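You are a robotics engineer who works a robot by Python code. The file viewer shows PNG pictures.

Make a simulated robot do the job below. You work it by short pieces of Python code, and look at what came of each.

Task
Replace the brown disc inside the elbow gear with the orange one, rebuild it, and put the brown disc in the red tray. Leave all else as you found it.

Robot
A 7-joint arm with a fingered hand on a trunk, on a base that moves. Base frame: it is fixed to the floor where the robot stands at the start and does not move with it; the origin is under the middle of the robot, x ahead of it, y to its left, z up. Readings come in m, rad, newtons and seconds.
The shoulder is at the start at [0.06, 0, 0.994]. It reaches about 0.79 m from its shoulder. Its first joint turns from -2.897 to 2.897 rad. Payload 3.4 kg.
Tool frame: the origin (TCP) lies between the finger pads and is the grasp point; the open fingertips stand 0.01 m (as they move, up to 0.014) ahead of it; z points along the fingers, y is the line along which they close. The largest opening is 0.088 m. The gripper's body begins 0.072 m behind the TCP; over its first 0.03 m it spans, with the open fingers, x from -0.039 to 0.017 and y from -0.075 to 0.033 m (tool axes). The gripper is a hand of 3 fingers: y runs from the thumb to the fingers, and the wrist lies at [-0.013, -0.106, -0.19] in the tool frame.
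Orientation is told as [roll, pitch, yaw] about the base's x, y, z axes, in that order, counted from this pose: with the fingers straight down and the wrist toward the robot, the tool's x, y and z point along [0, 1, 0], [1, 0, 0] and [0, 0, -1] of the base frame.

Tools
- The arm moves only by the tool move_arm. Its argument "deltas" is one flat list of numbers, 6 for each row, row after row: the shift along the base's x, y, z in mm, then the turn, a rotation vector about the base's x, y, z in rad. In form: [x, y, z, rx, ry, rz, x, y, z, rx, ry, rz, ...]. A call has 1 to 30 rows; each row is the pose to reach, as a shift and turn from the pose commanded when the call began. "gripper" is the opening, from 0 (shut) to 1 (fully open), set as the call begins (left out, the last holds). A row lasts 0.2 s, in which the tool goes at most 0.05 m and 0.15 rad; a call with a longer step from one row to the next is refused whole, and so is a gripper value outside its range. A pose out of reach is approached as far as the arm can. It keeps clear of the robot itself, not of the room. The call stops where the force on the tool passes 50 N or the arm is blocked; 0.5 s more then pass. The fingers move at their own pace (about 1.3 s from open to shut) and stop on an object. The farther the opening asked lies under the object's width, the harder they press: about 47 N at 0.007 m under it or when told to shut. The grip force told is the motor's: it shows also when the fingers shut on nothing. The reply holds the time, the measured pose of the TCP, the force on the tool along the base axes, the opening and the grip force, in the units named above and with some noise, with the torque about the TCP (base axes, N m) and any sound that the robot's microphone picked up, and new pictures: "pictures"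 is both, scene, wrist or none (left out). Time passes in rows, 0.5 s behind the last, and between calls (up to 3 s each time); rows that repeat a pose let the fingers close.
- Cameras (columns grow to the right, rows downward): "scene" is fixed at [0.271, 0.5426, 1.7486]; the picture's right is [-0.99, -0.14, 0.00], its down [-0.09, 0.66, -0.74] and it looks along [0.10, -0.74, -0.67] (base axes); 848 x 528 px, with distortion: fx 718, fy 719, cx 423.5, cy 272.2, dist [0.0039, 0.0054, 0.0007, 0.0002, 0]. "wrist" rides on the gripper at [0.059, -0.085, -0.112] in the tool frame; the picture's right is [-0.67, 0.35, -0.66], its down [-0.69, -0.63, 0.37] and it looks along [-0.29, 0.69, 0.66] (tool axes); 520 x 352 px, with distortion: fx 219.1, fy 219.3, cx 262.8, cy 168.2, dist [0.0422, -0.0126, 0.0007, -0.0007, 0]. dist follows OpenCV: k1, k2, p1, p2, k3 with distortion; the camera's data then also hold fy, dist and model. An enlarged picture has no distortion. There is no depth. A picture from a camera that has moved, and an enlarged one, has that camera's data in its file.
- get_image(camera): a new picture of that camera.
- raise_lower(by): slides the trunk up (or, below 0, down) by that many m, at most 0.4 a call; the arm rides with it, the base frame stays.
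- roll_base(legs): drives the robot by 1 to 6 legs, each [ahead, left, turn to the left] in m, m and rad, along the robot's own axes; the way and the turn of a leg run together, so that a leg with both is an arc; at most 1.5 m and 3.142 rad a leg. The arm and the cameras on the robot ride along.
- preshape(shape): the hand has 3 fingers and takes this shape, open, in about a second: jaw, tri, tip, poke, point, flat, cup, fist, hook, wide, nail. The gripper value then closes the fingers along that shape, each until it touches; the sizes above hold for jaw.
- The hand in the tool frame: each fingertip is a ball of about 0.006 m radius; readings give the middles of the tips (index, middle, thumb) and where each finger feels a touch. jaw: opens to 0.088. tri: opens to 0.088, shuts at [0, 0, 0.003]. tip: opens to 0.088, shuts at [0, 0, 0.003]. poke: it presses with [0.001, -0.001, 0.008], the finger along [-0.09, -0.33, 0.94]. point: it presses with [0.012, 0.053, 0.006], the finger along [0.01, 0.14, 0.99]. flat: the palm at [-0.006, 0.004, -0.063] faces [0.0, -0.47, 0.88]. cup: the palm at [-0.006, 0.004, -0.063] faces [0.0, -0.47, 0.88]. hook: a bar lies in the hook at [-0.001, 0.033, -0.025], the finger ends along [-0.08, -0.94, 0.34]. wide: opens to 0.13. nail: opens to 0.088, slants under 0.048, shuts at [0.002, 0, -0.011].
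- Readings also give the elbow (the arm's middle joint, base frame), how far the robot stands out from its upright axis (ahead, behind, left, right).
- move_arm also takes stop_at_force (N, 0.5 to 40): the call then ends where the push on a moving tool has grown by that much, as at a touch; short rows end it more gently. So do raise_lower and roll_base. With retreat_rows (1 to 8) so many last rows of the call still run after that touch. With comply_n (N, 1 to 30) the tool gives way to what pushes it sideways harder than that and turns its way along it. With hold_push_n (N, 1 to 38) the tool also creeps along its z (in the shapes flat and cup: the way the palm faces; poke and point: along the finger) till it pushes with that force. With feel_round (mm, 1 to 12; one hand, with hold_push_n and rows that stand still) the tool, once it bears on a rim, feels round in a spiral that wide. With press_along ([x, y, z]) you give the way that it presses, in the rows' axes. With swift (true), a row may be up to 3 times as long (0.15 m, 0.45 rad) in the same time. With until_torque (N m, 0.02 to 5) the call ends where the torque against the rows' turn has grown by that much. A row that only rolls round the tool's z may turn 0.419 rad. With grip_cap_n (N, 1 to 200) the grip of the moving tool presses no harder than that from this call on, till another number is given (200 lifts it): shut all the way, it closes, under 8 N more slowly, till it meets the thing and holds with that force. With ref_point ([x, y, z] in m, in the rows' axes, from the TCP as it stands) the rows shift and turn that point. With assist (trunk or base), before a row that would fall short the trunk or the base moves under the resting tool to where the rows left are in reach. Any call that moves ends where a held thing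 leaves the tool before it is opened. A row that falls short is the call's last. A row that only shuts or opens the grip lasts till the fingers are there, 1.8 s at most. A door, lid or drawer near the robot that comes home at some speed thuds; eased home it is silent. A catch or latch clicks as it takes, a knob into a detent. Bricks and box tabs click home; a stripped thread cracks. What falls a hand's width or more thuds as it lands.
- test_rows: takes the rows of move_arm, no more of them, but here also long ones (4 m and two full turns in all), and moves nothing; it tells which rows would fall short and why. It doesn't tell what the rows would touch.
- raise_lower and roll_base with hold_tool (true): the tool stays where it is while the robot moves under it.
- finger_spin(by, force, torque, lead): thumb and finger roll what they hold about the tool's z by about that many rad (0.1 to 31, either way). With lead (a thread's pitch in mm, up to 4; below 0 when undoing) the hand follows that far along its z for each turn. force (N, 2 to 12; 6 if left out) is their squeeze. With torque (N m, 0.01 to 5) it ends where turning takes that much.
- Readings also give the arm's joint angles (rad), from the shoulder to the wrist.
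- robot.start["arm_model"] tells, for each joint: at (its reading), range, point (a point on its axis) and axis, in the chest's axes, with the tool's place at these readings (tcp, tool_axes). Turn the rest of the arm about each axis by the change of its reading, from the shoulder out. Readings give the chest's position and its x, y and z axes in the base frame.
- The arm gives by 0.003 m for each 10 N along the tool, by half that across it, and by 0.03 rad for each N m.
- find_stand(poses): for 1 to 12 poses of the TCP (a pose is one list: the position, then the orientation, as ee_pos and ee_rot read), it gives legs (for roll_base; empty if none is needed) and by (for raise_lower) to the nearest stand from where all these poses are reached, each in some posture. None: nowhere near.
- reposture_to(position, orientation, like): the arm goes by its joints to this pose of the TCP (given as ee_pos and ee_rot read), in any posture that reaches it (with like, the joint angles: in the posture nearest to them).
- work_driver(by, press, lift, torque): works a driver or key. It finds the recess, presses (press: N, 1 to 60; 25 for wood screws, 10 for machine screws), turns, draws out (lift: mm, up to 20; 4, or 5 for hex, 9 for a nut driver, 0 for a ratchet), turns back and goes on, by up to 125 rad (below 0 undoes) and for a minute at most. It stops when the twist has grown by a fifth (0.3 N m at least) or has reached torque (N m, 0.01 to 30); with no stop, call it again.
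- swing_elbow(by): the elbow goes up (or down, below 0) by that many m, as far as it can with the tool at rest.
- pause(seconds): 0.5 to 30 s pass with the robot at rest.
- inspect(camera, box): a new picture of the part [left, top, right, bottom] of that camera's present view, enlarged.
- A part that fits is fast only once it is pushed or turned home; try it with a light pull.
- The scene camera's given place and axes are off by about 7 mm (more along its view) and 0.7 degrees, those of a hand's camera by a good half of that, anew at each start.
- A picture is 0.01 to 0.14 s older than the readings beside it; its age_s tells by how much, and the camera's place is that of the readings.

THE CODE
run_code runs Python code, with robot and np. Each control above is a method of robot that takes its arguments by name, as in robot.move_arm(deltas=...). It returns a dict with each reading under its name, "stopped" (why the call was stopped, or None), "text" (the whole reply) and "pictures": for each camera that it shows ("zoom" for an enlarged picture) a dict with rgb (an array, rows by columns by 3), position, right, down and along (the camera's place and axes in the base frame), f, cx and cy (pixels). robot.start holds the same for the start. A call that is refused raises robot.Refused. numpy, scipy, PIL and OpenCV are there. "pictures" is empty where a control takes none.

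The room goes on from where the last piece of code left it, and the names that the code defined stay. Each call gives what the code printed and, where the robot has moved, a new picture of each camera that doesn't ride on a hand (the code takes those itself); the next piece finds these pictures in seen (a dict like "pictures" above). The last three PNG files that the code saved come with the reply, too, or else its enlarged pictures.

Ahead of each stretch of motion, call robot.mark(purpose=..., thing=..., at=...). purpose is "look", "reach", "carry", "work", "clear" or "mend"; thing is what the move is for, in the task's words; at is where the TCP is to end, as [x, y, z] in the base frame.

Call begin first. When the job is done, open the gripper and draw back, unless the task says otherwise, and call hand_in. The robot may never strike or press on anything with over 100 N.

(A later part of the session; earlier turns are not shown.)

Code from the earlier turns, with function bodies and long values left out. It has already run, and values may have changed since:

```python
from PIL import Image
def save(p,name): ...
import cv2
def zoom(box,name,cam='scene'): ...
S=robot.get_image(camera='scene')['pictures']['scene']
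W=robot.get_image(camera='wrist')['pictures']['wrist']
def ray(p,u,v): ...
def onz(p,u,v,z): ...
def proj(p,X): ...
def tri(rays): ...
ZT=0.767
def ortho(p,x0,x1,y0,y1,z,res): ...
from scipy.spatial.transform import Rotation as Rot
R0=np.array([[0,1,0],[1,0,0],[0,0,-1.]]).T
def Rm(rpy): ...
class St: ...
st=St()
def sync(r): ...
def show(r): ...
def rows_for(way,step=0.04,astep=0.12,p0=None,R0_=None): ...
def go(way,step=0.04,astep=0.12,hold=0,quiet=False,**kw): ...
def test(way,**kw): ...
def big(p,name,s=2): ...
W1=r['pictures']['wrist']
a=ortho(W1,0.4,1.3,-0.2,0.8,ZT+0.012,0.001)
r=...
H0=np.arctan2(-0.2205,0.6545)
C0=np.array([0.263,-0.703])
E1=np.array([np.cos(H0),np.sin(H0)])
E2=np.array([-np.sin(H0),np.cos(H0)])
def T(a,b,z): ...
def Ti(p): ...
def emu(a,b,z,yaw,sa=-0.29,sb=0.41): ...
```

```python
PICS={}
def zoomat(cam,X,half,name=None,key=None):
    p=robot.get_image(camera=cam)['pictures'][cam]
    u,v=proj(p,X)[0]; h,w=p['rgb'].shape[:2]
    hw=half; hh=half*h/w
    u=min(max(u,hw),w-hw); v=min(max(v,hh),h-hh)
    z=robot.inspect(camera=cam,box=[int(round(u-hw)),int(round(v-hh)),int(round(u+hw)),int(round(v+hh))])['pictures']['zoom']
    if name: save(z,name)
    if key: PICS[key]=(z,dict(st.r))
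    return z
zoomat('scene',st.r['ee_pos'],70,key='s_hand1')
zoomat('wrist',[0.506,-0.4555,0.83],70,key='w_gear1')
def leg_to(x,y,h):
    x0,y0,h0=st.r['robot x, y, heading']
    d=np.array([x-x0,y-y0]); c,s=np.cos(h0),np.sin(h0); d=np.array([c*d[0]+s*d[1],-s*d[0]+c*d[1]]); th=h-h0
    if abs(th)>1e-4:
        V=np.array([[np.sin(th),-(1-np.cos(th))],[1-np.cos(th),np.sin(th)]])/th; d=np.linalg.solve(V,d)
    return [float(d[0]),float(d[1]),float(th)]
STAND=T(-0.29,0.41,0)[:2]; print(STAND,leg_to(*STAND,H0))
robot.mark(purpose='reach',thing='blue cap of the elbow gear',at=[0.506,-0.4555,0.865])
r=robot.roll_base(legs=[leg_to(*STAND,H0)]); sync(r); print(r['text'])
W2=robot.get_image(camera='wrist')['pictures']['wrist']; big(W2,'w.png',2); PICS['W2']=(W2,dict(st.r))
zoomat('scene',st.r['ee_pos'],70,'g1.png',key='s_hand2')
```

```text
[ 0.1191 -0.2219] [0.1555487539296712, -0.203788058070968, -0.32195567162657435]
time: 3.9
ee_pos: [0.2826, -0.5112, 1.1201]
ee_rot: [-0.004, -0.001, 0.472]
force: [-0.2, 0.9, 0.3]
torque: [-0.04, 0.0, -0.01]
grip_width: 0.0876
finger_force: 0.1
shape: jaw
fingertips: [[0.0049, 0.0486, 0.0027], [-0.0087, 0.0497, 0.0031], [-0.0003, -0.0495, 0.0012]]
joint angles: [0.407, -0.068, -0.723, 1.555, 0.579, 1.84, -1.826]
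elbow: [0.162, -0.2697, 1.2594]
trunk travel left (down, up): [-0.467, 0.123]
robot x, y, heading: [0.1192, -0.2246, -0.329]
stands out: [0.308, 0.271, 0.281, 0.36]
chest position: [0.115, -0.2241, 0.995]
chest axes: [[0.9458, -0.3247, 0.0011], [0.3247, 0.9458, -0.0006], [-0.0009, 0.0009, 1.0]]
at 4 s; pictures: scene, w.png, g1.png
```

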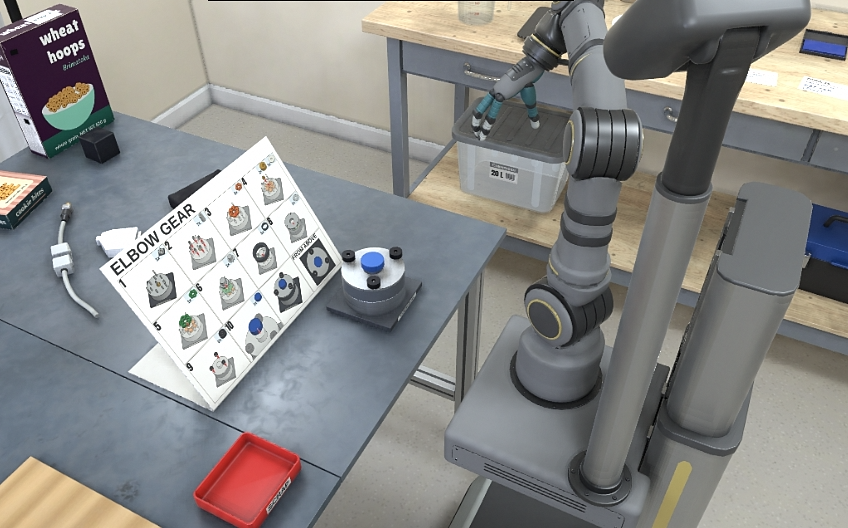

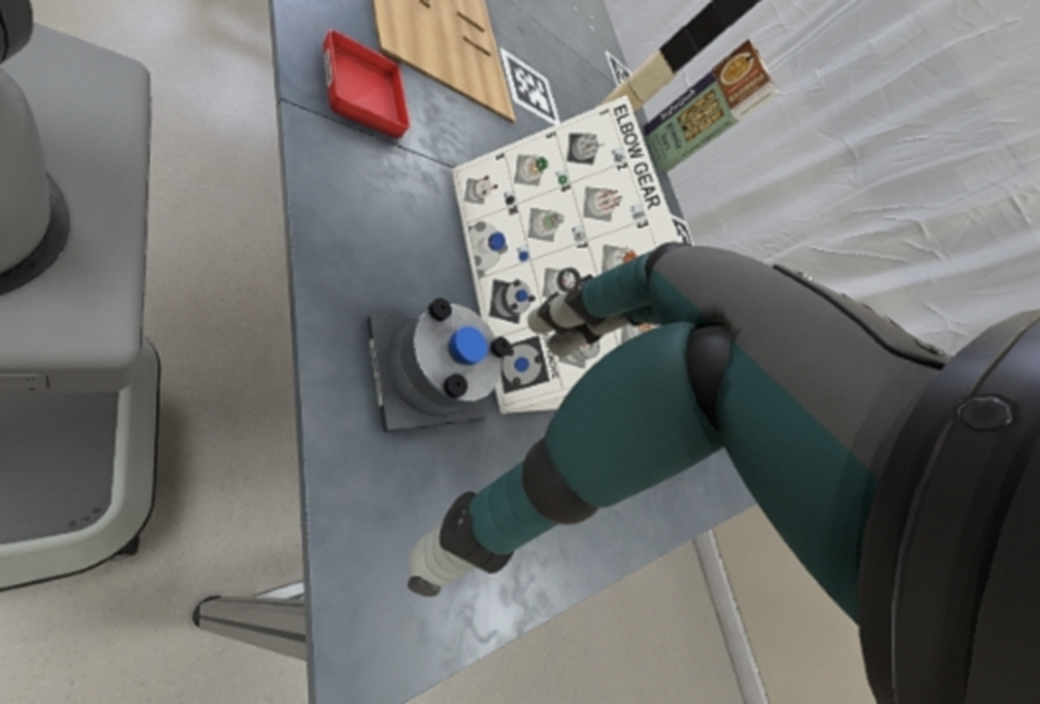

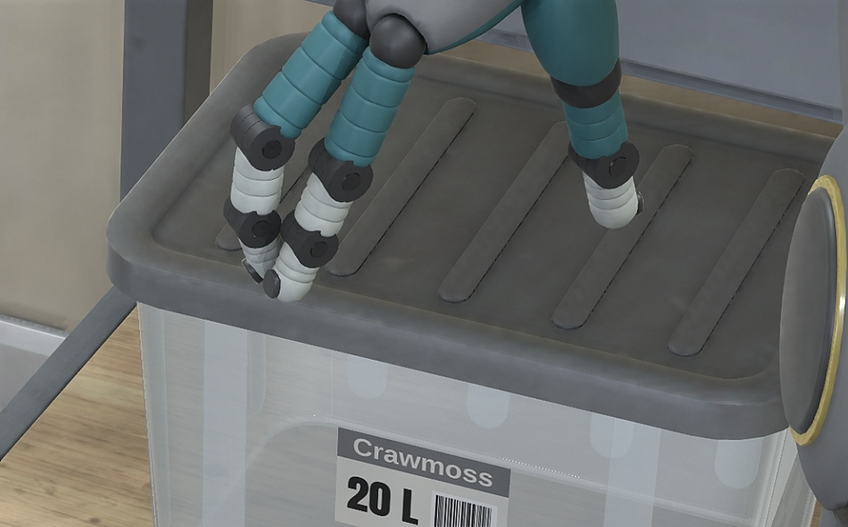

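```python
z=zoomat('wrist',[0.506,-0.4555,0.83],50,'g1.png',key='w_gear2')
z=zoomat('scene',[0.506,-0.4555,0.82],70,'g2.png',key='s_gear')
save(PICS['w_gear1'][0],'g3.png')
```

```text
at 4 s; pictures: g1.png, g2.png, g3.png
```

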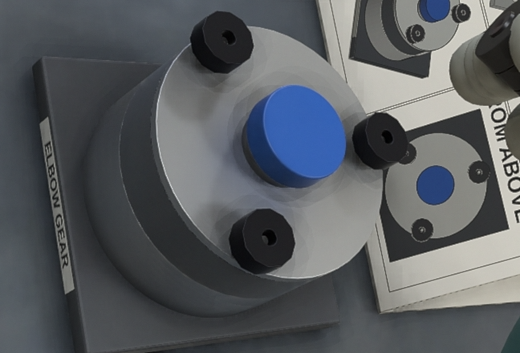

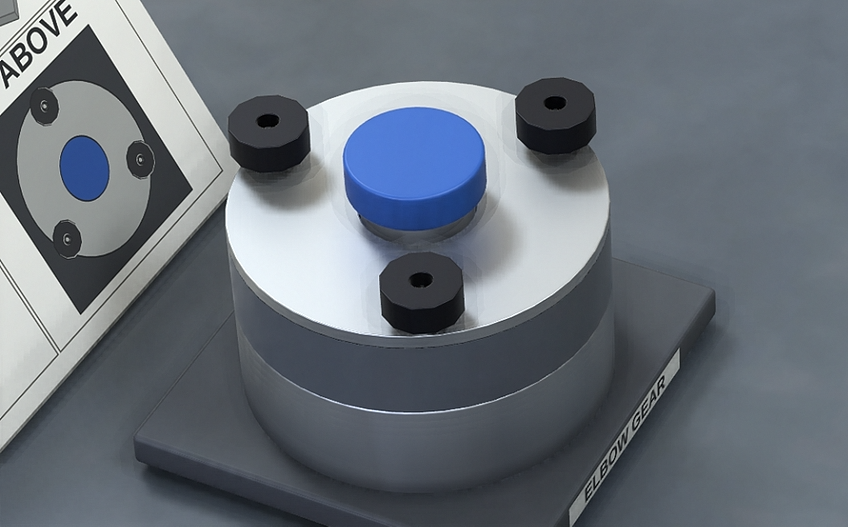

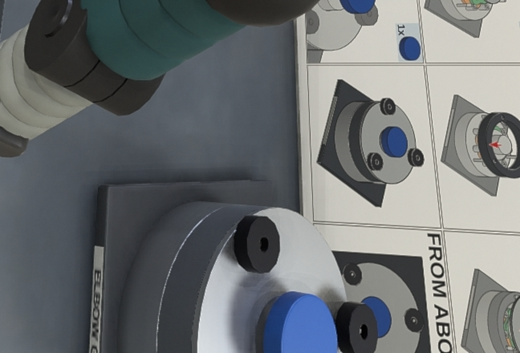

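```python
sg=PICS['s_gear'][0]; w2=PICS['w_gear2'][0]; w1=PICS['w_gear1'][0]
pts={'nutL':[(sg,421,280),(w2,229.5,37.5),(w1,264,244.5)],
     'nutF':[(sg,267.5,120.5),(w2,387.5,137),(w1,364,331)],
     'nutR':[(sg,555,102.5),(w2,269,238)],
     'cap':[(sg,415,154.5),(w2,304,132)],
     'plate_nl':[(w2,42,57),(w1,107,185)]}
for k,o in pts.items():
    X,e=tri([ray(*q) for q in o]); print(k,X,np.round(e,4),Ti(X))
    if len(o)==3: print('   wrist only',tri([ray(*q) for q in o[1:]]))
for key in ('s_hand1','s_hand2'):
    z,r=PICS[key]; R=Rm(r['ee_rot']).as_matrix()@R0
    tips=np.array(r['ee_pos'])+np.array(r['fingertips'])@R.T
    uv=proj(z,tips); im=z['rgb'].copy()
    for u,v in uv: cv2.circle(im,(int(u),int(v)),int(0.006*z['f']/1.2),(255,0,0),1)
    Image.fromarray(im).save(key+'.png'); print(uv)
```

```text
nutL [ 0.4957 -0.3974  0.8646] [0.0017 0.002  0.0031] [0.1229 0.3639 0.8646]
   wrist only (array([ 0.5025, -0.3973,  0.8571]), [3.600564342127743e-05, 3.600564342126709e-05])
nutF [ 0.5565 -0.4622  0.8647] [0.0021 0.0016 0.0033] [0.2013 0.3219 0.8647]
   wrist only (array([ 0.5642, -0.4631,  0.8569]), [0.00011666388907254791, 0.00011666388907253698])
nutR [ 0.4682 -0.4838  0.8667] [0.0002 0.0002] [0.1245 0.2732 0.8667]
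cap [ 0.506  -0.4491  0.8705] [0.0001 0.0001] [0.1493 0.3182 0.8705]
plate_nl [ 0.4691 -0.3609  0.7709] [0.0002 0.0002] [0.0861 0.39   0.7709]
[[273.7267 369.5766]
 [228.5967 340.866 ]
 [576.3466 179.1521]]
[[267.9635 309.4319]
 [245.329  286.2494]
 [587.7038 234.2256]]
at 4 s; pictures: s_hand1.png, s_hand2.png
```

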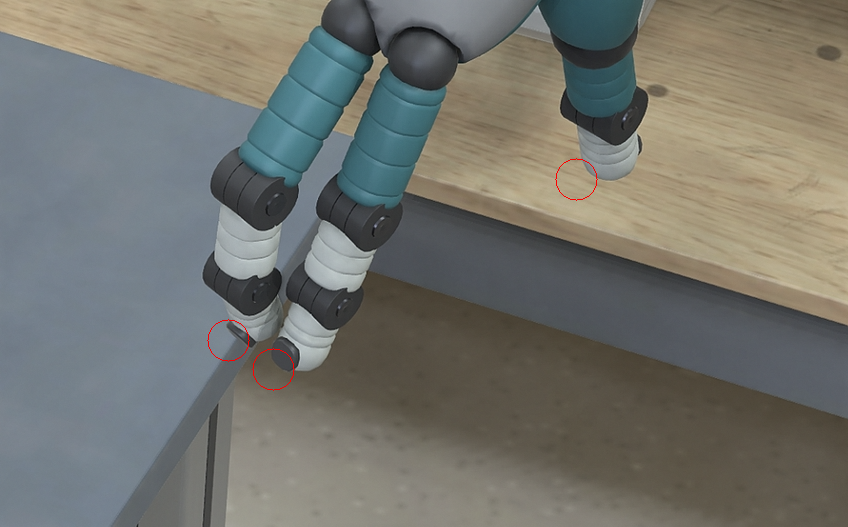

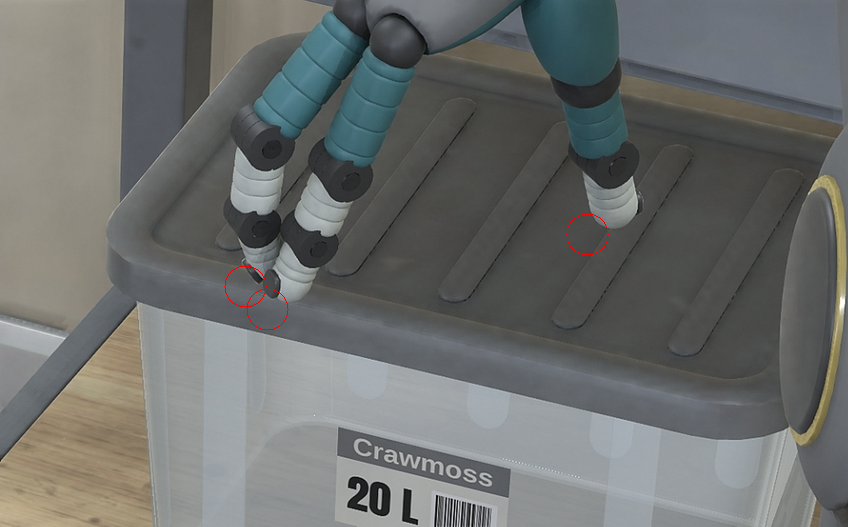

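```python
GC=np.array([0.510,-0.449])
robot.mark(purpose='reach',thing='blue cap of the elbow gear',at=[0.510,-0.449,0.862])
r=go([([0.44,-0.465,0.99],-0.25)],gripper=0.85)
zoomat('wrist',[*GC,0.85],75,'g1.png',key='w_gear3')
zoomat('scene',st.r['ee_pos'],70,'g2.png',key='s_hand3')
W3=robot.get_image(camera='wrist')['pictures']['wrist']; big(W3,'w.png',2); PICS['W3']=(W3,dict(st.r))
print(r['fingertips'],r['joint angles'],r['chest position'])
```

```text
t 5.9 pos [0.441, -0.4649, 0.992] rot [0.0, 0.0, -0.25] F [0.3, 0.0, 0.3] T [0.02, 0.03, 0.05] w 0.075 ff 0.0 stop None
   > joints allow a turn about the tool's z of: [1.745, -2.618]
[[0.0045, 0.0427, 0.004], [-0.0087, 0.0437, 0.0042], [0.0002, -0.044, 0.0021]] [0.342, -0.29, -0.201, 2.197, 0.461, 0.744, -0.894] [0.1153, -0.2242, 0.995]
at 6 s; pictures: scene, g1.png, g2.png, w.png
```

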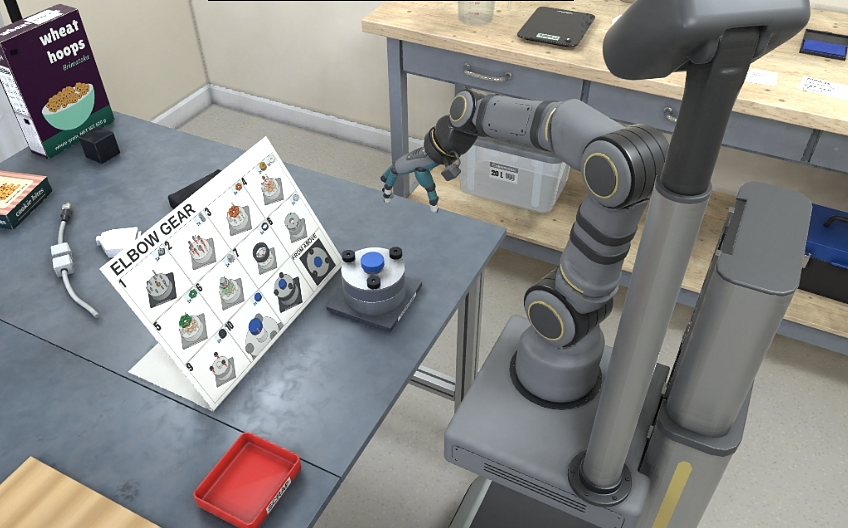

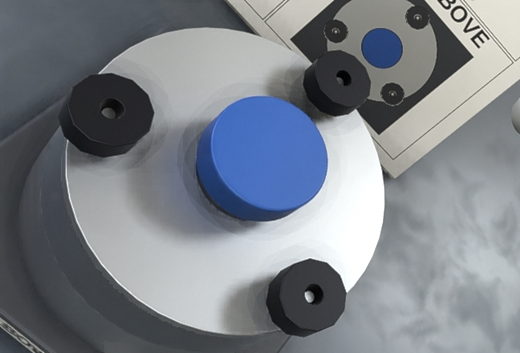

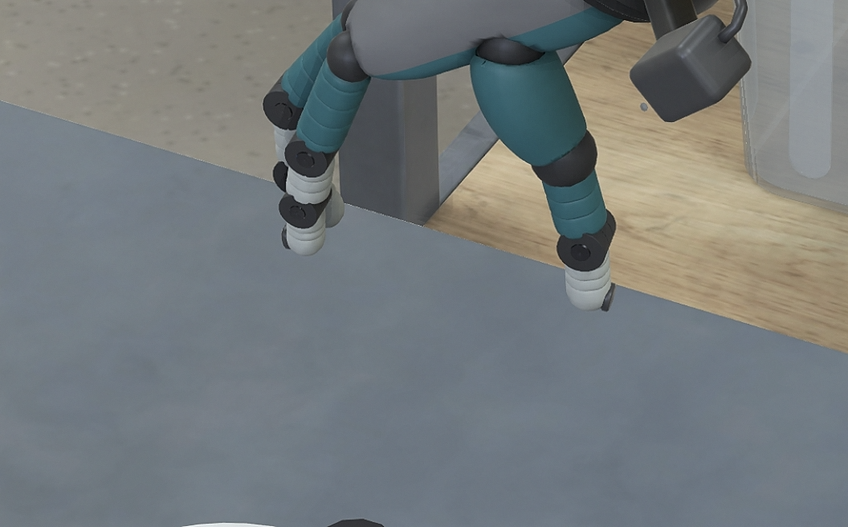

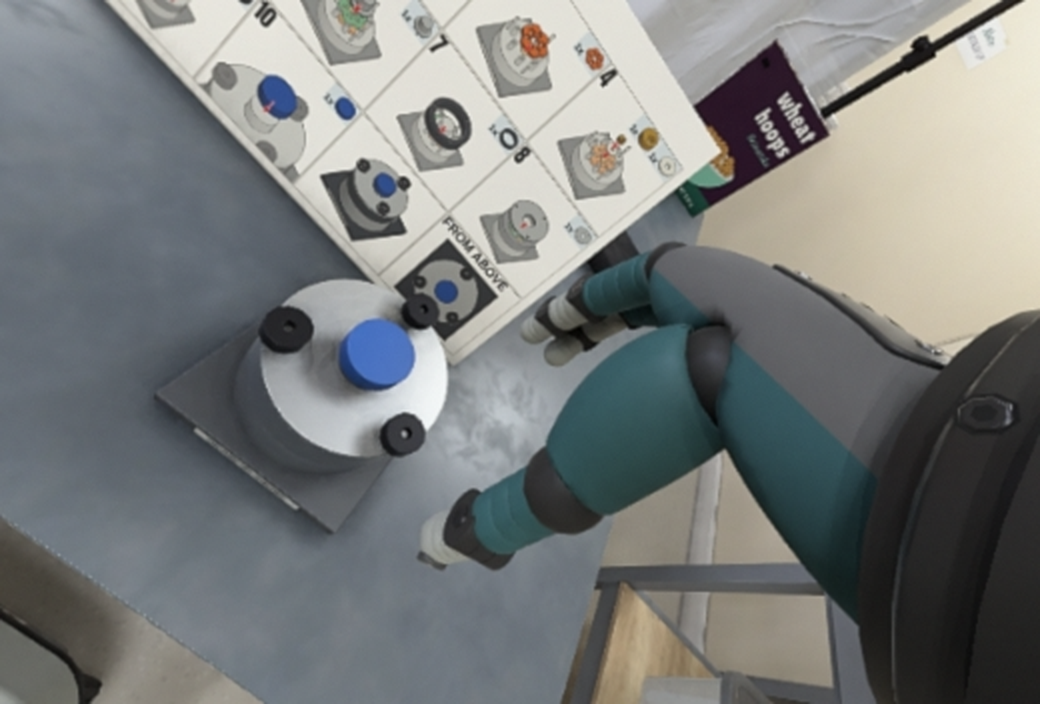

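```python
r=go([([0.510,-0.449,0.915],-0.80)],gripper=0.68)
zoomat('wrist',[*GC,0.86],110,'g1.png',key='w_gear4')
zoomat('scene',np.array(st.r['ee_pos'])-[0,0,0.03],70,'g2.png',key='s_hand4')
W4=robot.get_image(camera='wrist')['pictures']['wrist']; big(W4,'w.png',2); PICS['W4']=(W4,dict(st.r))
print(r['fingertips'],r['joint angles'],r['chest position'])
```

```text
!! off [0.0038 0.0006 0.0029]
t 7.8 pos [0.5138, -0.4484, 0.9179] rot [0.004, 0.003, -0.795] F [0.2, -0.4, -0.1] T [0.01, -0.01, -0.01] w 0.0599 ff 0.0 stop None
   > joints allow a turn about the tool's z of: [0.0, 0.0]
[[0.0046, 0.0359, 0.0042], [-0.0088, 0.0365, 0.0027], [0.0004, -0.0358, 0.0028]] [0.654, -0.068, 0.475, 2.238, -0.394, 0.372, 0.621] [0.1155, -0.2242, 0.995]
at 8 s; pictures: scene, g1.png, g2.png, w.png
```

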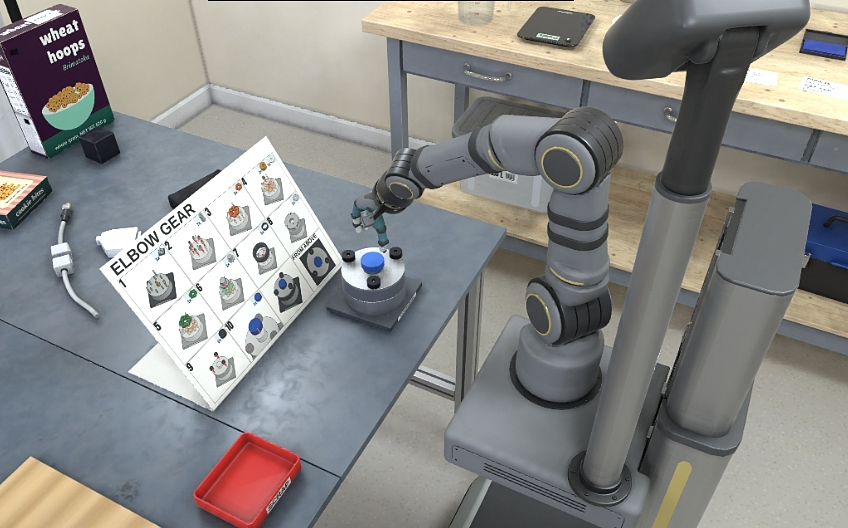

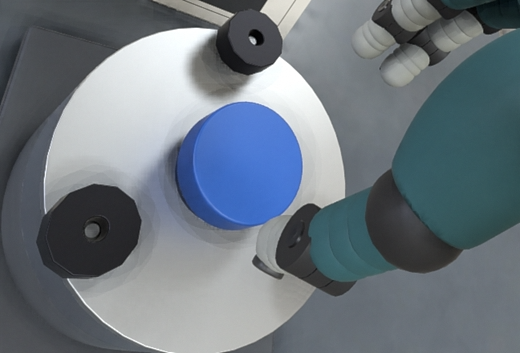

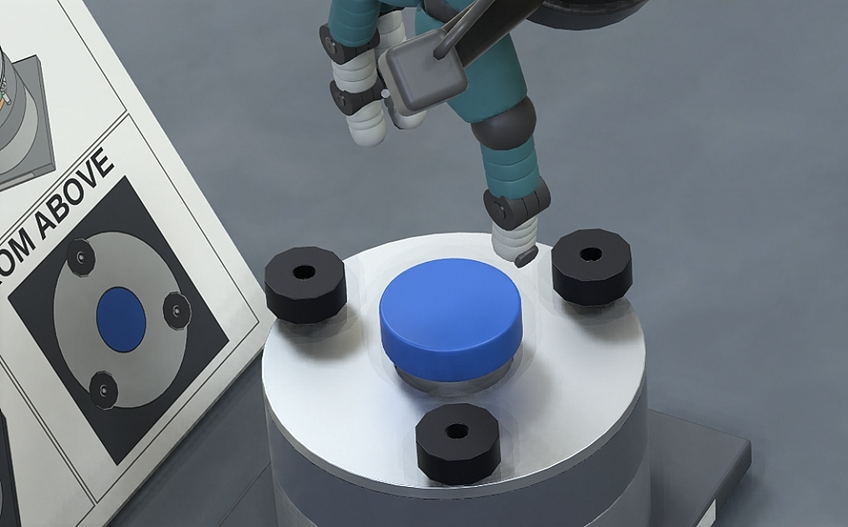

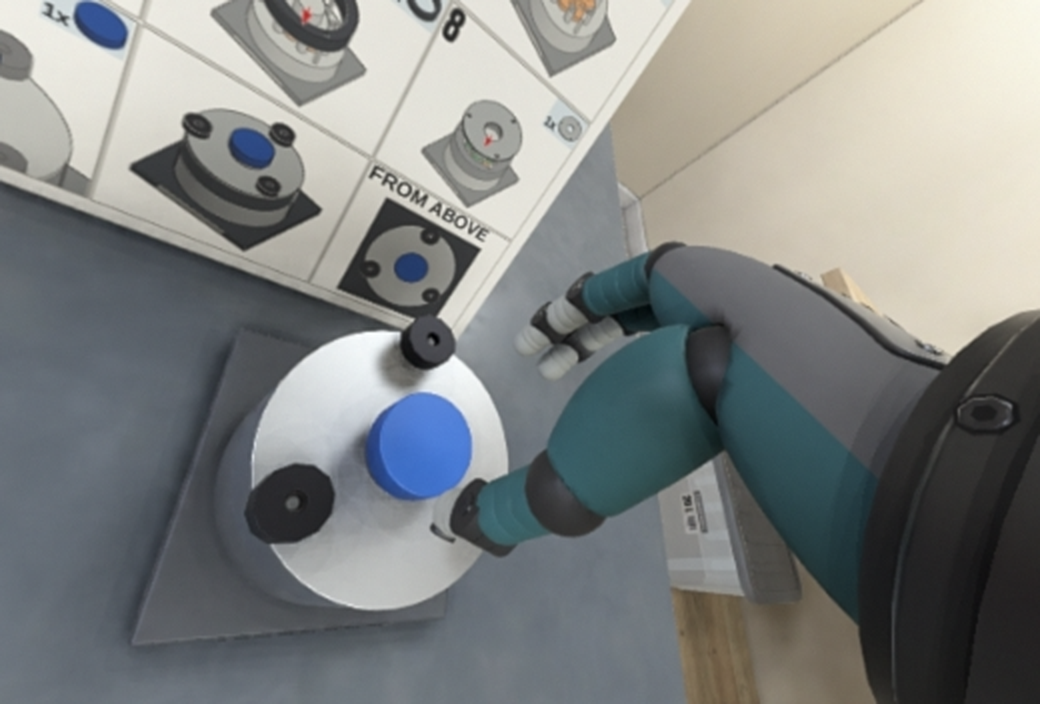

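```python
robot.mark(purpose='reach',thing='blue cap of the elbow gear',at=[0.510,-0.449,0.862])
r=robot.raise_lower(by=-0.22,hold_tool=True); print(r['text']); st.r=r
zoomat('wrist',[*GC,0.86],110,'g1.png',key='w_gear5')
zoomat('scene',np.array(st.r['ee_pos'])-[0,0,0.03],70,'g2.png',key='s_hand5')
W5=robot.get_image(camera='wrist')['pictures']['wrist']; PICS['W5']=(W5,dict(st.r))
```

```text
time: 11.6
ee_pos: [0.5131, -0.4496, 0.9181]
ee_rot: [0.005, 0.001, -0.804]
force: [-0.3, 0.8, -0.2]
torque: [0.0, -0.01, 0.02]
grip_width: 0.0601
finger_force: 0.1
shape: jaw
fingertips: [[0.0046, 0.0359, 0.0042], [-0.0088, 0.0365, 0.0027], [0.0004, -0.0358, 0.0028]]
joint angles: [0.621, -0.188, 0.38, 1.625, -0.087, 1.068, 0.269]
elbow: [0.1731, -0.2217, 1.0382]
trunk travel left (down, up): [-0.247, 0.343]
robot x, y, heading: [0.1191, -0.2244, -0.329]
stands out: [0.501, 0.271, 0.281, 0.263]
chest position: [0.1157, -0.2233, 0.7754]
chest axes: [[0.9459, -0.3244, 0.0005], [0.3244, 0.9459, -0.0005], [-0.0003, 0.0006, 1.0]]
at 12 s; pictures: scene, g1.png, g2.png
```

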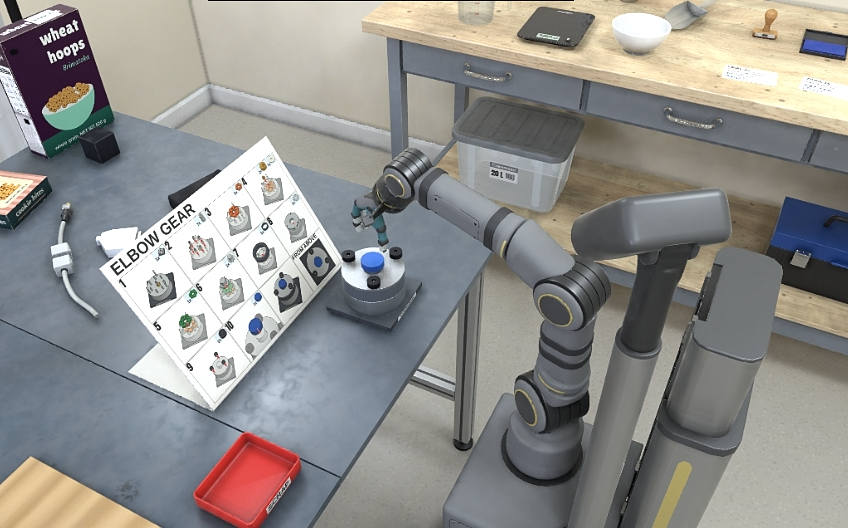

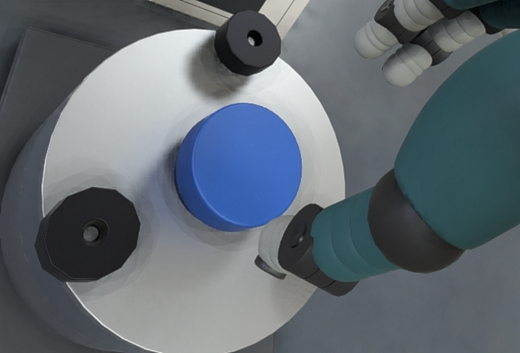

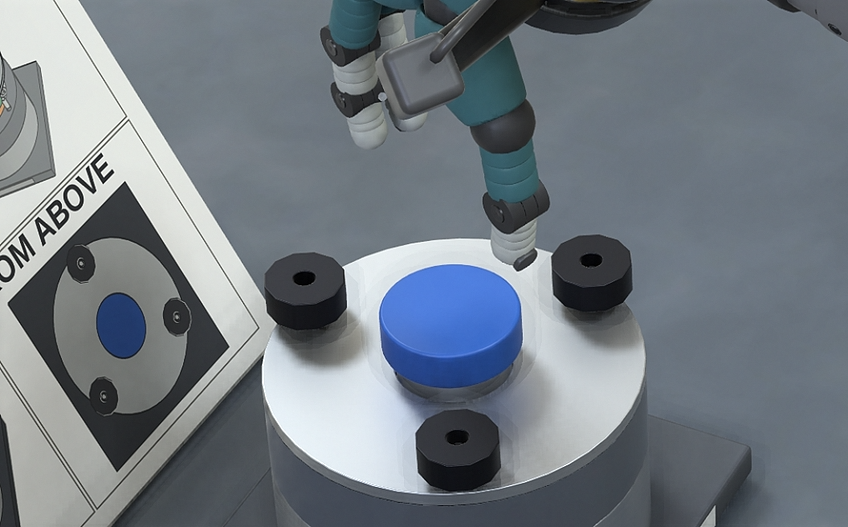

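```python
def toolR(r): return Rm(r['ee_rot']).as_matrix()@R0
def tips_w(r): return np.array(r['ee_pos'])+np.array(r['fingertips'])@toolR(r).T
# the camera's mount as given
p,r=PICS['W5']; R=toolR(r)
MP=R.T@(p['position']-np.array(r['ee_pos'])); MR=R.T@np.stack([p['right'],p['down'],p['along']],1); print(MP,'\n',MR)
p,r=PICS['W3']; R=toolR(r); print(R.T@(p['position']-np.array(r['ee_pos'])),'\n',R.T@np.stack([p['right'],p['down'],p['along']],1))
def grid(p,box,name,s=4,marks=None,stepg=10):
    x0,y0,x1,y1=box
    im=cv2.resize(p['rgb'][y0:y1,x0:x1],None,fx=s,fy=s,interpolation=cv2.INTER_CUBIC).copy()
    for x in range((x0//stepg+1)*stepg,x1,stepg):
        X=int((x-x0+0.5)*s); cv2.line(im,(X,0),(X,8),(255,255,0),1)
        if x%(2*stepg)==0: cv2.putText(im,str(x),(X-12,20),0,0.4,(255,255,0),1)
    for y in range((y0//stepg+1)*stepg,y1,stepg):
        Y=int((y-y0+0.5)*s); cv2.line(im,(0,Y),(8,Y),(255,255,0),1)
        if y%(2*stepg)==0: cv2.putText(im,str(y),(10,Y+4),0,0.4,(255,255,0),1)
    for m in (marks or []):
        cv2.circle(im,(int((m[0]-x0+0.5)*s),int((m[1]-y0+0.5)*s)),int(m[2]*s) if len(m)>2 else 2,(255,0,0),1)
    if name: Image.fromarray(im).save(name)
    return im
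tp=tips_w(st.r)
zf=zoomat('wrist',(tp[0]+tp[1])/2,44,key='w_f5'); zt=zoomat('wrist',tp[2],44,key='w_t5')
def tipmarks(z,tp): return [(*proj(z,t)[0],0.006*z['f']/np.dot(t-z['position'],z['along'])) for t in tp]
a=grid(zf,(0,0,520,352),None,1.5,tipmarks(zf,tp),20); b=grid(zt,(0,0,520,352),None,1.5,tipmarks(zt,tp),20)
Image.fromarray(np.hstack([a,b])).save('g1.png'); print(tipmarks(zf,tp),tipmarks(zt,tp))
```

```text
[ 0.0603 -0.0865 -0.1117] 
 [[-0.6693 -0.6852 -0.2874]
 [ 0.3489 -0.6313  0.6926]
 [-0.6559  0.3633  0.6616]]
[ 0.0605 -0.0864 -0.1121] 
 [[-0.6702 -0.6851 -0.2853]
 [ 0.3476 -0.6295  0.6949]
 [-0.6556  0.3665  0.6601]]
[(np.float64(223.1785978041997), np.float64(146.66338681716755), np.float64(43.69585530963067)), (np.float64(295.31695475534826), np.float64(205.31192711330743), np.float64(42.90434104952353)), (np.float64(19.592854993696818), np.float64(635.7637542200217), np.float64(60.53757270665033))] [(np.float64(464.82830570736127), np.float64(-315.04800603934603), np.float64(44.07108662166603)), (np.float64(537.5861394975611), np.float64(-255.8958305913516), np.float64(43.272775356849635)), (np.float64(259.4943022244179), np.float64(178.25243414563084), np.float64(61.05742962839243))]
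at 12 s; pictures: g1.png
```

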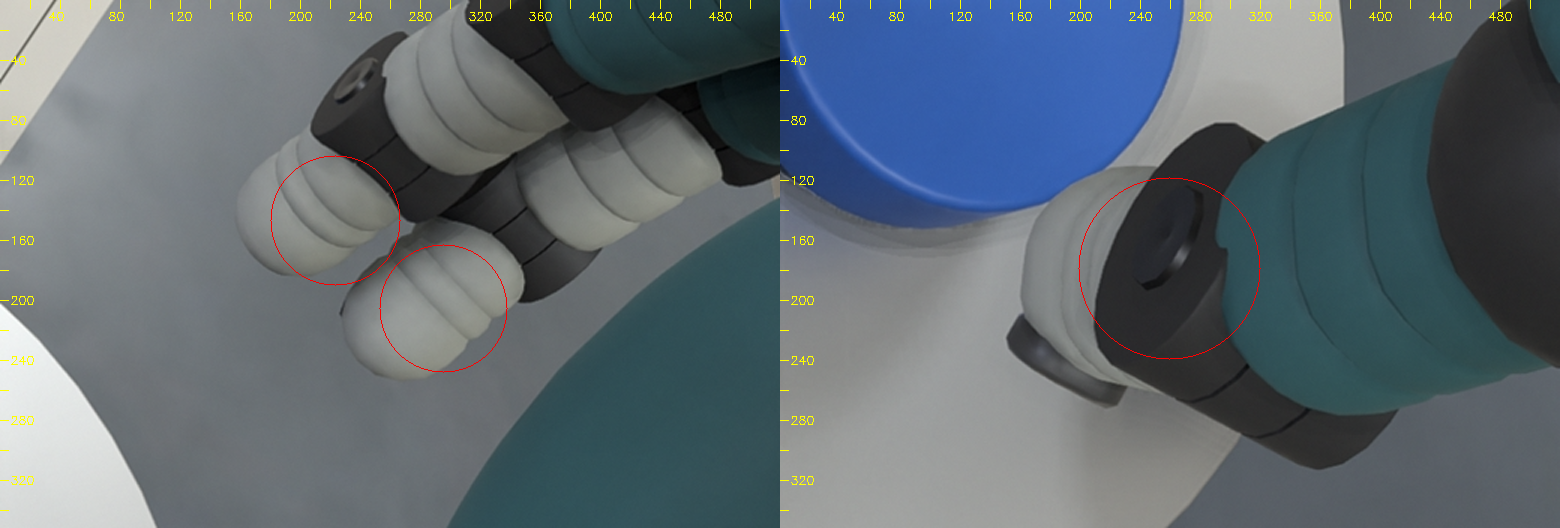

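```python
PICS['W0']=(W,dict(robot.start)); PICS['W1']=(W1,PICS['w_gear1'][1])
for k in ('W0','W1','W2','W3','W4','W5'):
    p,r=PICS[k]; R=toolR(r); M=R.T@np.stack([p['right'],p['down'],p['along']],1)
    print(k,R.T@(p['position']-np.array(r['ee_pos'])),Rot.from_matrix(M@MR.T).as_rotvec(), 'world diff', p['position']-np.array(r['ee_pos'])-R@np.array([0.059,-0.085,-0.112]))
# guide plane rectification
gO=np.array([0.726,-0.144,0.767]); gU=np.r_[-E2,0]; gV=np.array([0.8714,-0.1961,1.0196])-gO; gV-=gU*(gV@gU); gH=np.linalg.norm(gV); gV/=gH; print(gV,gH)
def warp(p,O,U,V,w,h,res):
    us=np.arange(0,w,res); vs=np.arange(h,0,-res)
    UU,VV=np.meshgrid(us,vs); P=O+UU.ravel()[:,None]*U+VV.ravel()[:,None]*V
    uv=proj(p,P).astype(np.float32); D=P-p['position']; dep=D@p['along']
    bad=(dep<=0)|((np.linalg.norm(D,axis=1)/np.maximum(dep,1e-6))>1.85); uv[bad]=-10
    uv=uv.reshape(*UU.shape,2)
    return cv2.remap(p['rgb'],uv[...,0],uv[...,1],cv2.INTER_CUBIC),uv
ims=[]
RECT={}
for k,p in [('S',S)]+[(k,PICS[k][0]) for k in ('W0','W1','W2','W3','W4','W5')]:
    im,uv=warp(p,gO-0.02*gU-0.02*gV,gU,gV,0.46,0.34,0.001); RECT[k]=(im,uv); ims.append(im)
ims.append(ims[0]*0); ims.append(ims[0]*0)
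Image.fromarray(np.vstack([np.hstack(ims[i:i+3]) for i in (0,3,6)])).save('o.png')
```

```text
W0 [ 0.062  -0.0856 -0.1119] [ 0.0004  0.0014 -0.0023] world diff [-0.0006  0.003  -0.0001]
W1 [ 0.0582 -0.0846 -0.1127] [-0.002   0.0018 -0.0018] world diff [ 0.0009 -0.0003  0.0007]
W2 [ 0.0592 -0.0854 -0.1136] [-0.0032  0.001  -0.0018] world diff [-0.0005  0.0001  0.0016]
W3 [ 0.0605 -0.0864 -0.1121] [-0.003   0.002  -0.0011] world diff [-0.0009  0.0018  0.0001]
W4 [ 0.0597 -0.0868 -0.111 ] [-0.0019  0.001  -0.0007] world diff [-0.0007  0.0018 -0.001 ]
W5 [ 0.0603 -0.0865 -0.1117] [-0.  0. -0.] world diff [-0.0001  0.002  -0.0003]
[ 0.4943 -0.1665  0.8532] 0.2960635336996045
at 12 s; pictures: o.png
```

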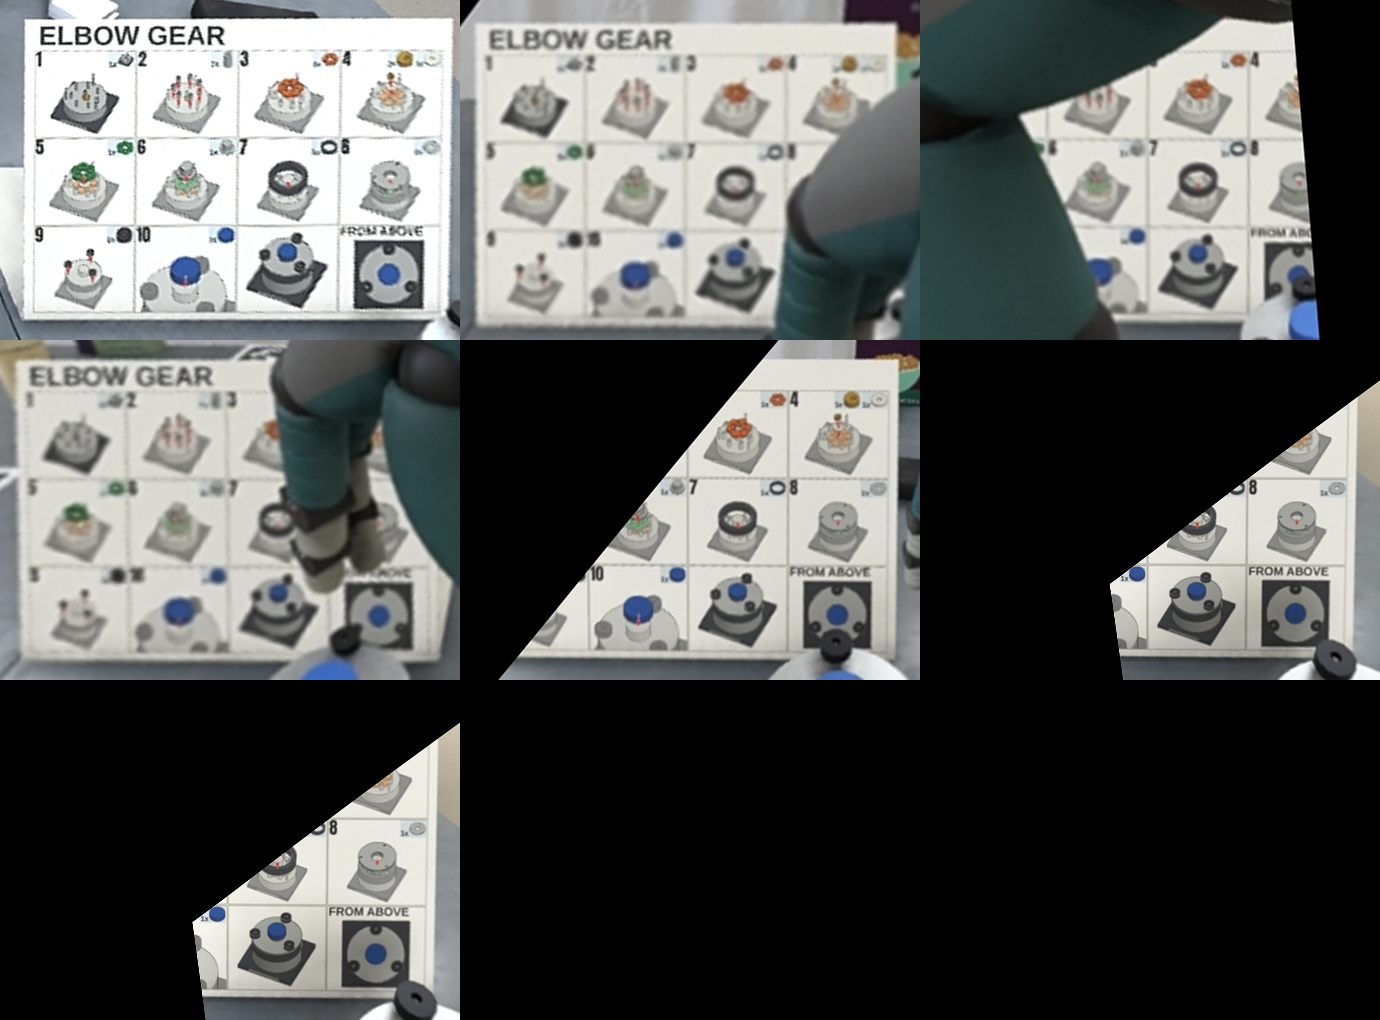

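```python
from scipy.optimize import least_squares
from scipy.ndimage import map_coordinates
zg=robot.inspect(camera='scene',box=[95,130,345,420])['pictures']['zoom']
RECT['S']=warp(zg,gO-0.02*gU-0.02*gV,gU,gV,0.46,0.34,0.001)
VIEW={'S':zg}; VIEW.update({k:PICS[k][0] for k in ('W0','W1','W2','W3','W4','W5')})
ref=RECT['S'][0].astype(np.float32)
cent=[(85,103),(186,103),(288,103),(388,103),(85,190),(186,190),(288,190),(388,190),(85,278),(186,278),(288,272),(388,265),(135,140),(237,140),(338,140),(135,227),(237,227),(338,227),(70,38),(170,38),(420,145),(420,62)]
OBS=[]  # (point key, view key, picture, u, v, sigma px)
def nrm(a): 
    a=cv2.GaussianBlur(a,(0,0),1.2); return a
for i,(cx,cy) in enumerate(cent):
    h=24; tpl=nrm(ref)[cy-h:cy+h+1,cx-h:cx+h+1]; got=[]
    for k in ('W0','W1','W2','W3','W4','W5'):
        im=nrm(RECT[k][0].astype(np.float32)); s=16
        y0,x0=max(cy-h-s,0),max(cx-h-s,0)
        m=cv2.matchTemplate(im[y0:cy+h+s+1,x0:cx+h+s+1],tpl,cv2.TM_CCOEFF_NORMED)
        _,mx,_,(px,py)=cv2.minMaxLoc(m)
        if mx>0.88 and 0<px<m.shape[1]-1 and 0<py<m.shape[0]-1:
            dx=0.5*(m[py,px-1]-m[py,px+1])/(m[py,px-1]-2*mx+m[py,px+1]); dy=0.5*(m[py-1,px]-m[py+1,px])/(m[py-1,px]-2*mx+m[py+1,px])
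            X,Y=x0+px+dx+h,y0+py+dy+h; uv=RECT[k][1]
            got.append((f'g{i}',k,VIEW[k],*[float(map_coordinates(uv[...,c],[[Y],[X]],order=1)[0]) for c in (0,1)],0.2))
    if got: OBS+=got+[(f'g{i}','S',zg,*RECT['S'][1][cy,cx].astype(float),0.4)]
print(len(OBS),{k:sum(o[1]==k for o in OBS) for k in VIEW})
P=lambda k:PICS[k][0]
man={'nutL':[('S',sg,421,280),('W2',w2,229.5,37.5),('W1',w1,264,244.5),('W3',P('w_gear3'),112,108.5),('W4',P('w_gear4'),96.5,228),('W5',P('w_gear5'),95,231)],
     'nutF':[('S',sg,267.5,120.5),('W2',w2,387.5,137),('W1',w1,364,331),('W3',P('w_gear3'),343.5,78.5),('W4',P('w_gear4'),256,37.5),('W5',P('w_gear5'),254.5,38.5)],
     'nutR':[('S',sg,555,102.5),('W2',w2,269,238),('W3',P('w_gear3'),313.5,294)]}
for k,o in man.items(): OBS+=[(k,*q,0.8) for q in o]
# fingertips: (view, picture, tool point, u, v)
ft=lambda key,i:np.array(PICS[key][1]['fingertips'][i])
FT=[('W5',zf,ft('w_f5',0),199,142),('W5',zf,ft('w_f5',1),270,210),('W5',zt,ft('w_t5',2),221,172)]
FS=[('W1',P('s_hand1'),ft('s_hand1',0),304,348),('W1',P('s_hand1'),ft('s_hand1',2),610,155),('W2',P('s_hand2'),ft('s_hand2',0),288,282),('W2',P('s_hand2'),ft('s_hand2',2),613,206),
    ('W3',P('s_hand3'),ft('s_hand3',0),305,236),('W3',P('s_hand3'),ft('s_hand3',2),587,289),('W4',P('s_hand4'),ft('s_hand4',0),367,128),('W4',P('s_hand4'),ft('s_hand4',2),513,243),('W5',P('s_hand5'),ft('s_hand5',0),368,130.5),('W5',P('s_hand5'),ft('s_hand5',2),511.5,247)]
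Ms=[]
for k in ('W0','W1','W2','W3','W4','W5'):
    p,r=PICS[k]; Ms.append(toolR(r).T@np.stack([p['right'],p['down'],p['along']],1))
MR=Rot.from_matrix(np.array(Ms)).mean().as_matrix(); MP=np.array([0.059,-0.085,-0.112])
def camM(p):
    M=np.stack([p['right'],p['down'],p['along']],1); u,_,vt=np.linalg.svd(M); return u@vt
def tcp_cam(p):
    R=camM(p)@MR.T; return np.array(p['position'])-R@MP,R
def corr(p,x,e=None):
    q=dict(p); M=camM(p); pos=np.array(p['position'])+M@x[:3]; M=M@Rot.from_rotvec(x[3:6]).as_matrix()
    if e is not None:
        t,_=tcp_cam(p); Re=Rot.from_rotvec(e[3:]).as_matrix(); pos=t+e[:3]+Re@(pos-t); M=Re@M
    q['position']=pos; q['right'],q['down'],q['along']=M.T; return q
def bundle(sp=0.0005,sr=0.001):
    keys=sorted({o[0] for o in OBS}); vk=[k for k in VIEW if k!='S']
    X0=np.array([tri([ray(o[2],o[3],o[4]) for o in OBS if o[0]==k])[0] for k in keys])
    def unpack(x): return x[:6],x[6:12],dict(zip(vk,x[12:12+6*len(vk)].reshape(-1,6))),dict(zip(keys,x[12+6*len(vk):].reshape(-1,3)))
    def f(x,parts=False):
        m,s,e,X=unpack(x); out=[]; cache={}
        def C(v,p):
            if id(p) not in cache: cache[id(p)]=corr(p,s) if v=='S' else corr(p,m,e[v])
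            return cache[id(p)]
        for k,v,p,u,w,sg_ in OBS: out+=list((proj(C(v,p),X[k])[0]-[u,w])/sg_)
        o2=[]
        for v,p,t,u,w in FT:
            tp,R=tcp_cam(p); o2+=list((proj(corr(p,m),tp+R@t)[0]-[u,w])/2.5)
        o3=[]
        for v,p,t,u,w in FS:
            tp,R=tcp_cam(VIEW[v]); o3+=list((proj(C('S',p),tp+e[v][:3]+R@t)[0]-[u,w])/1.5)
        pr=list(m[:3]/0.004)+list(m[3:]/0.007)+list(s[:3]/0.008)+list(s[3:]/0.012)
        for v in vk: pr+=list(e[v][:3]/sp)+list(e[v][3:]/sr)
        if parts: return map(np.array,(out,o2,o3,pr))
        return np.array(out+o2+o3+pr)
    x0=np.r_[np.zeros(12+6*len(vk)),X0.ravel()]
    sol=least_squares(f,x0,x_scale=0.001,loss='soft_l1',f_scale=2,max_nfev=25)
    a,b,c,d=f(sol.x,True); print('rms',a.std(),'\ntips w',b*2.5,'\ntips s',c*1.5,'\ncost',sol.cost)
    return unpack(sol.x)
m,s,e,X=bundle()
print('mount',m,'\nscene',s); [print(k,v*1000) for k,v in e.items()]; [print(k,X[k]) for k in man];
```

```text
77 {'S': 20, 'W0': 15, 'W1': 8, 'W2': 12, 'W3': 12, 'W4': 5, 'W5': 5}
rms 0.45549841049735235 
tips w [-2.5106  2.9521 -1.0754 -6.3705  2.7577  0.957 ] 
tips s [ 0.4367  0.0647 -2.3001 -0.5338  3.6694  0.783   0.2475 -0.7407  2.4507  0.4531  1.7869  0.8425  1.3815  1.5645 -1.9415 -1.2927  1.1868  0.725
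 -1.5091 -2.793 ] 
cost 48.115443444283486
mount [ 0.0016  0.0014 -0.0016  0.0032  0.0027 -0.0002] 
scene [-0.0012 -0.0005  0.0053 -0.0047 -0.0051  0.0058]
W0 [ 0.0892 -0.6383  0.6012 -0.577  -1.9871 -1.7681]
W1 [-1.005   0.4961 -0.2529  0.4219 -0.4049 -0.2577]
W2 [ 0.2741  0.9631 -0.75    0.5941  0.9498 -0.6223]
W3 [ 0.7428  0.2528 -0.2151  0.1602  1.6512  1.2871]
W4 [-0.3926 -0.4807  0.2834  0.0858  0.1459  0.2271]
W5 [ 0.1189 -0.4324  0.2909 -0.2231 -0.0523  0.6373]
nutL [ 0.5027 -0.397   0.859 ]
nutF [ 0.564 -0.463  0.859]
nutR [ 0.4764 -0.4834  0.8587]
at 12 s; pictures: 075_zoom.png
```

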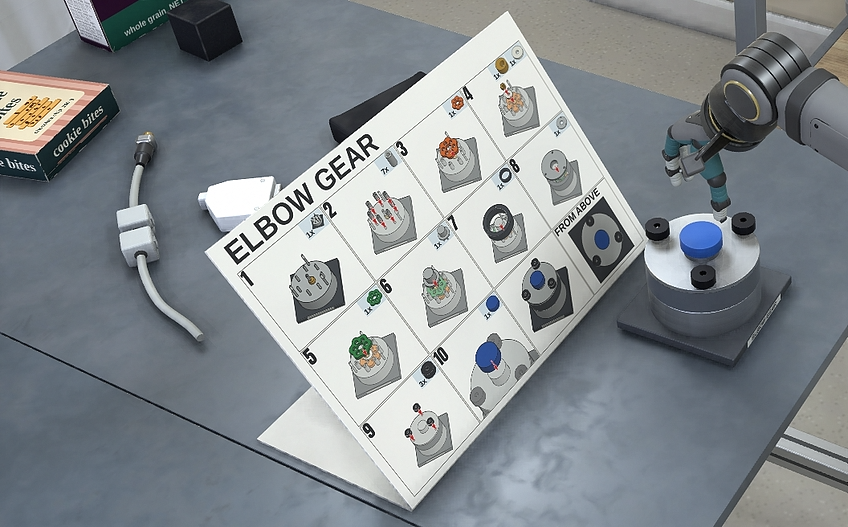

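```python
MW,MS=m.copy(),s.copy()
def cw(p): return corr(p,MW)
def cs(p): return corr(p,MS)
def circ(c,R,z,n=90,a0=0,a1=2*np.pi):
    t=np.linspace(a0,a1,n); return np.stack([c[0]+R*np.cos(t),c[1]+R*np.sin(t),np.full(n,z)],1)
def overlay(p,curves,name=None,s=2,pts=None):
    im=cv2.resize(p['rgb'],None,fx=s,fy=s,interpolation=cv2.INTER_CUBIC).copy()
    for c in curves:
        uv=(proj(p,c)+0.5)*s-0.5
        for u,v in uv:
            if 0<=u<im.shape[1] and 0<=v<im.shape[0]: cv2.circle(im,(int(round(u)),int(round(v))),1,(255,0,0),-1)
    if name: Image.fromarray(im).save(name)
    return im
def edgepts(p,c,R,z,a0=0,a1=2*np.pi,n=60,win=0.002,sign=0,chan=None,minc=4):
    g=p['rgb'].astype(np.float32); g=g.mean(2) if chan is None else g@np.array(chan,np.float32)
    g=cv2.GaussianBlur(g,(0,0),0.8); out=[]
    rs=np.linspace(-win,win,41)
    for t in np.linspace(a0,a1,n,endpoint=False):
        L=np.stack([c[0]+(R+rs)*np.cos(t),c[1]+(R+rs)*np.sin(t),np.full(41,z)],1); uv=proj(p,L)
        if uv.min()<2 or uv[:,0].max()>g.shape[1]-3 or uv[:,1].max()>g.shape[0]-3: continue
        v=map_coordinates(g,[uv[:,1],uv[:,0]],order=3); d=np.gradient(v)/np.linalg.norm(uv[1]-uv[0]); d=np.abs(d) if sign==0 else d*sign
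        i=d.argmax()
        if 1<i<39 and d[i]>minc: out.append(uv[i])
    return np.array(out)
def fitcirc(obs,c,R,z,fix=''):
    rays=[[ray(p,*q) for q in uv] for p,uv in obs]; O=np.array([r[0] for rr in rays for r in rr]); D=np.array([r[1] for rr in rays for r in rr])
    def f(x):
        Pp=O+D*((x[3]-O[:,2])/D[:,2])[:,None]
        return np.r_[(np.linalg.norm(Pp[:,:2]-x[:2],axis=1)-x[2])*1000,(x[2]-R)*(1e6 if 'R' in fix else 0),(x[3]-z)*(1e6 if 'z' in fix else 0),(x[:2]-np.array(c[:2]))*(1e6 if 'c' in fix else 0)]
    sol=least_squares(f,np.r_[c[:2],R,z],loss='cauchy',f_scale=0.25,x_scale=0.001); return sol.x,float(np.median(np.abs(sol.fun[:-4]))),len(O)
GC=np.mean([X[k] for k in man],0)[:2]; NUT={k:X[k] for k in man}; print(GC,[np.linalg.norm(X[k][:2]-GC) for k in man],[np.arctan2(*(X[k][:2]-GC)[::-1]) for k in man])
vs=[cs(sg),corr(w2,MW,e['W2']),corr(P('w_gear3'),MW,e['W3']),corr(P('w_gear5'),MW,e['W5'])]
print('cap',tri([ray(vs[0],415,154.5),ray(vs[1],304,132),ray(vs[2],269,152),ray(vs[3],245,163)]))
print('table',tri([ray(cs(S),341,477),ray(corr(W,MW,e['W0']),193,61),ray(corr(W2,MW,e['W2']),140,49.5)]))
print('plate',tri([ray(vs[1],42,57),ray(corr(w1,MW,e['W1']),107,185)]))
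x=[*GC,0.058,0.8415]
for it in range(3):
    x,res,n=fitcirc([(p,edgepts(p,x[:2],x[2],x[3],win=0.003 if it==0 else 0.0012,sign=-1)) for p in vs],x[:2],x[2],x[3]); print('cover',x,res,n)
curves=[circ(x[:2],x[2],x[3],150),circ(GC,0.021,0.864),circ(GC,0.021,0.852),circ(GC,x[2],0.8375),circ(GC,x[2],0.811),circ(GC,x[2],0.775)]+[circ(NUT[k],0.012,zz,40) for k in NUT for zz in (0.859,0.850)]
overlay(vs[0],curves,'g1.png',1.6); overlay(vs[2],curves,'g2.png',2.4)
```

```text
[ 0.5144 -0.4478] [np.float64(0.0521015227189235), np.float64(0.05192509759231953), np.float64(0.05206249413205174)] [np.float64(1.7965597604278443), np.float64(-0.29674825633637253), np.float64(-2.388753102591661)]
cap (array([ 0.5144, -0.4473,  0.8633]), [0.0007603316069041286, 0.0009135403999705467, 0.00021432225441406558, 0.0011819045422826401])
table (array([ 0.4929, -0.0511,  0.761 ]), [0.0004916616938638993, 0.000902784067941309, 0.0009487673241758786])
plate (array([ 0.4701, -0.361 ,  0.7729]), [0.0002728340884465831, 0.0002728340884466744])
cover [ 0.5143 -0.4475  0.0598  0.843 ] 0.10572934180474655 142
cover [ 0.5143 -0.4474  0.0598  0.8431] 0.10689705719892084 176
cover [ 0.5143 -0.4475  0.0598  0.8431] 0.11687936777183758 176
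at 12 s; pictures: g1.png, g2.png
```

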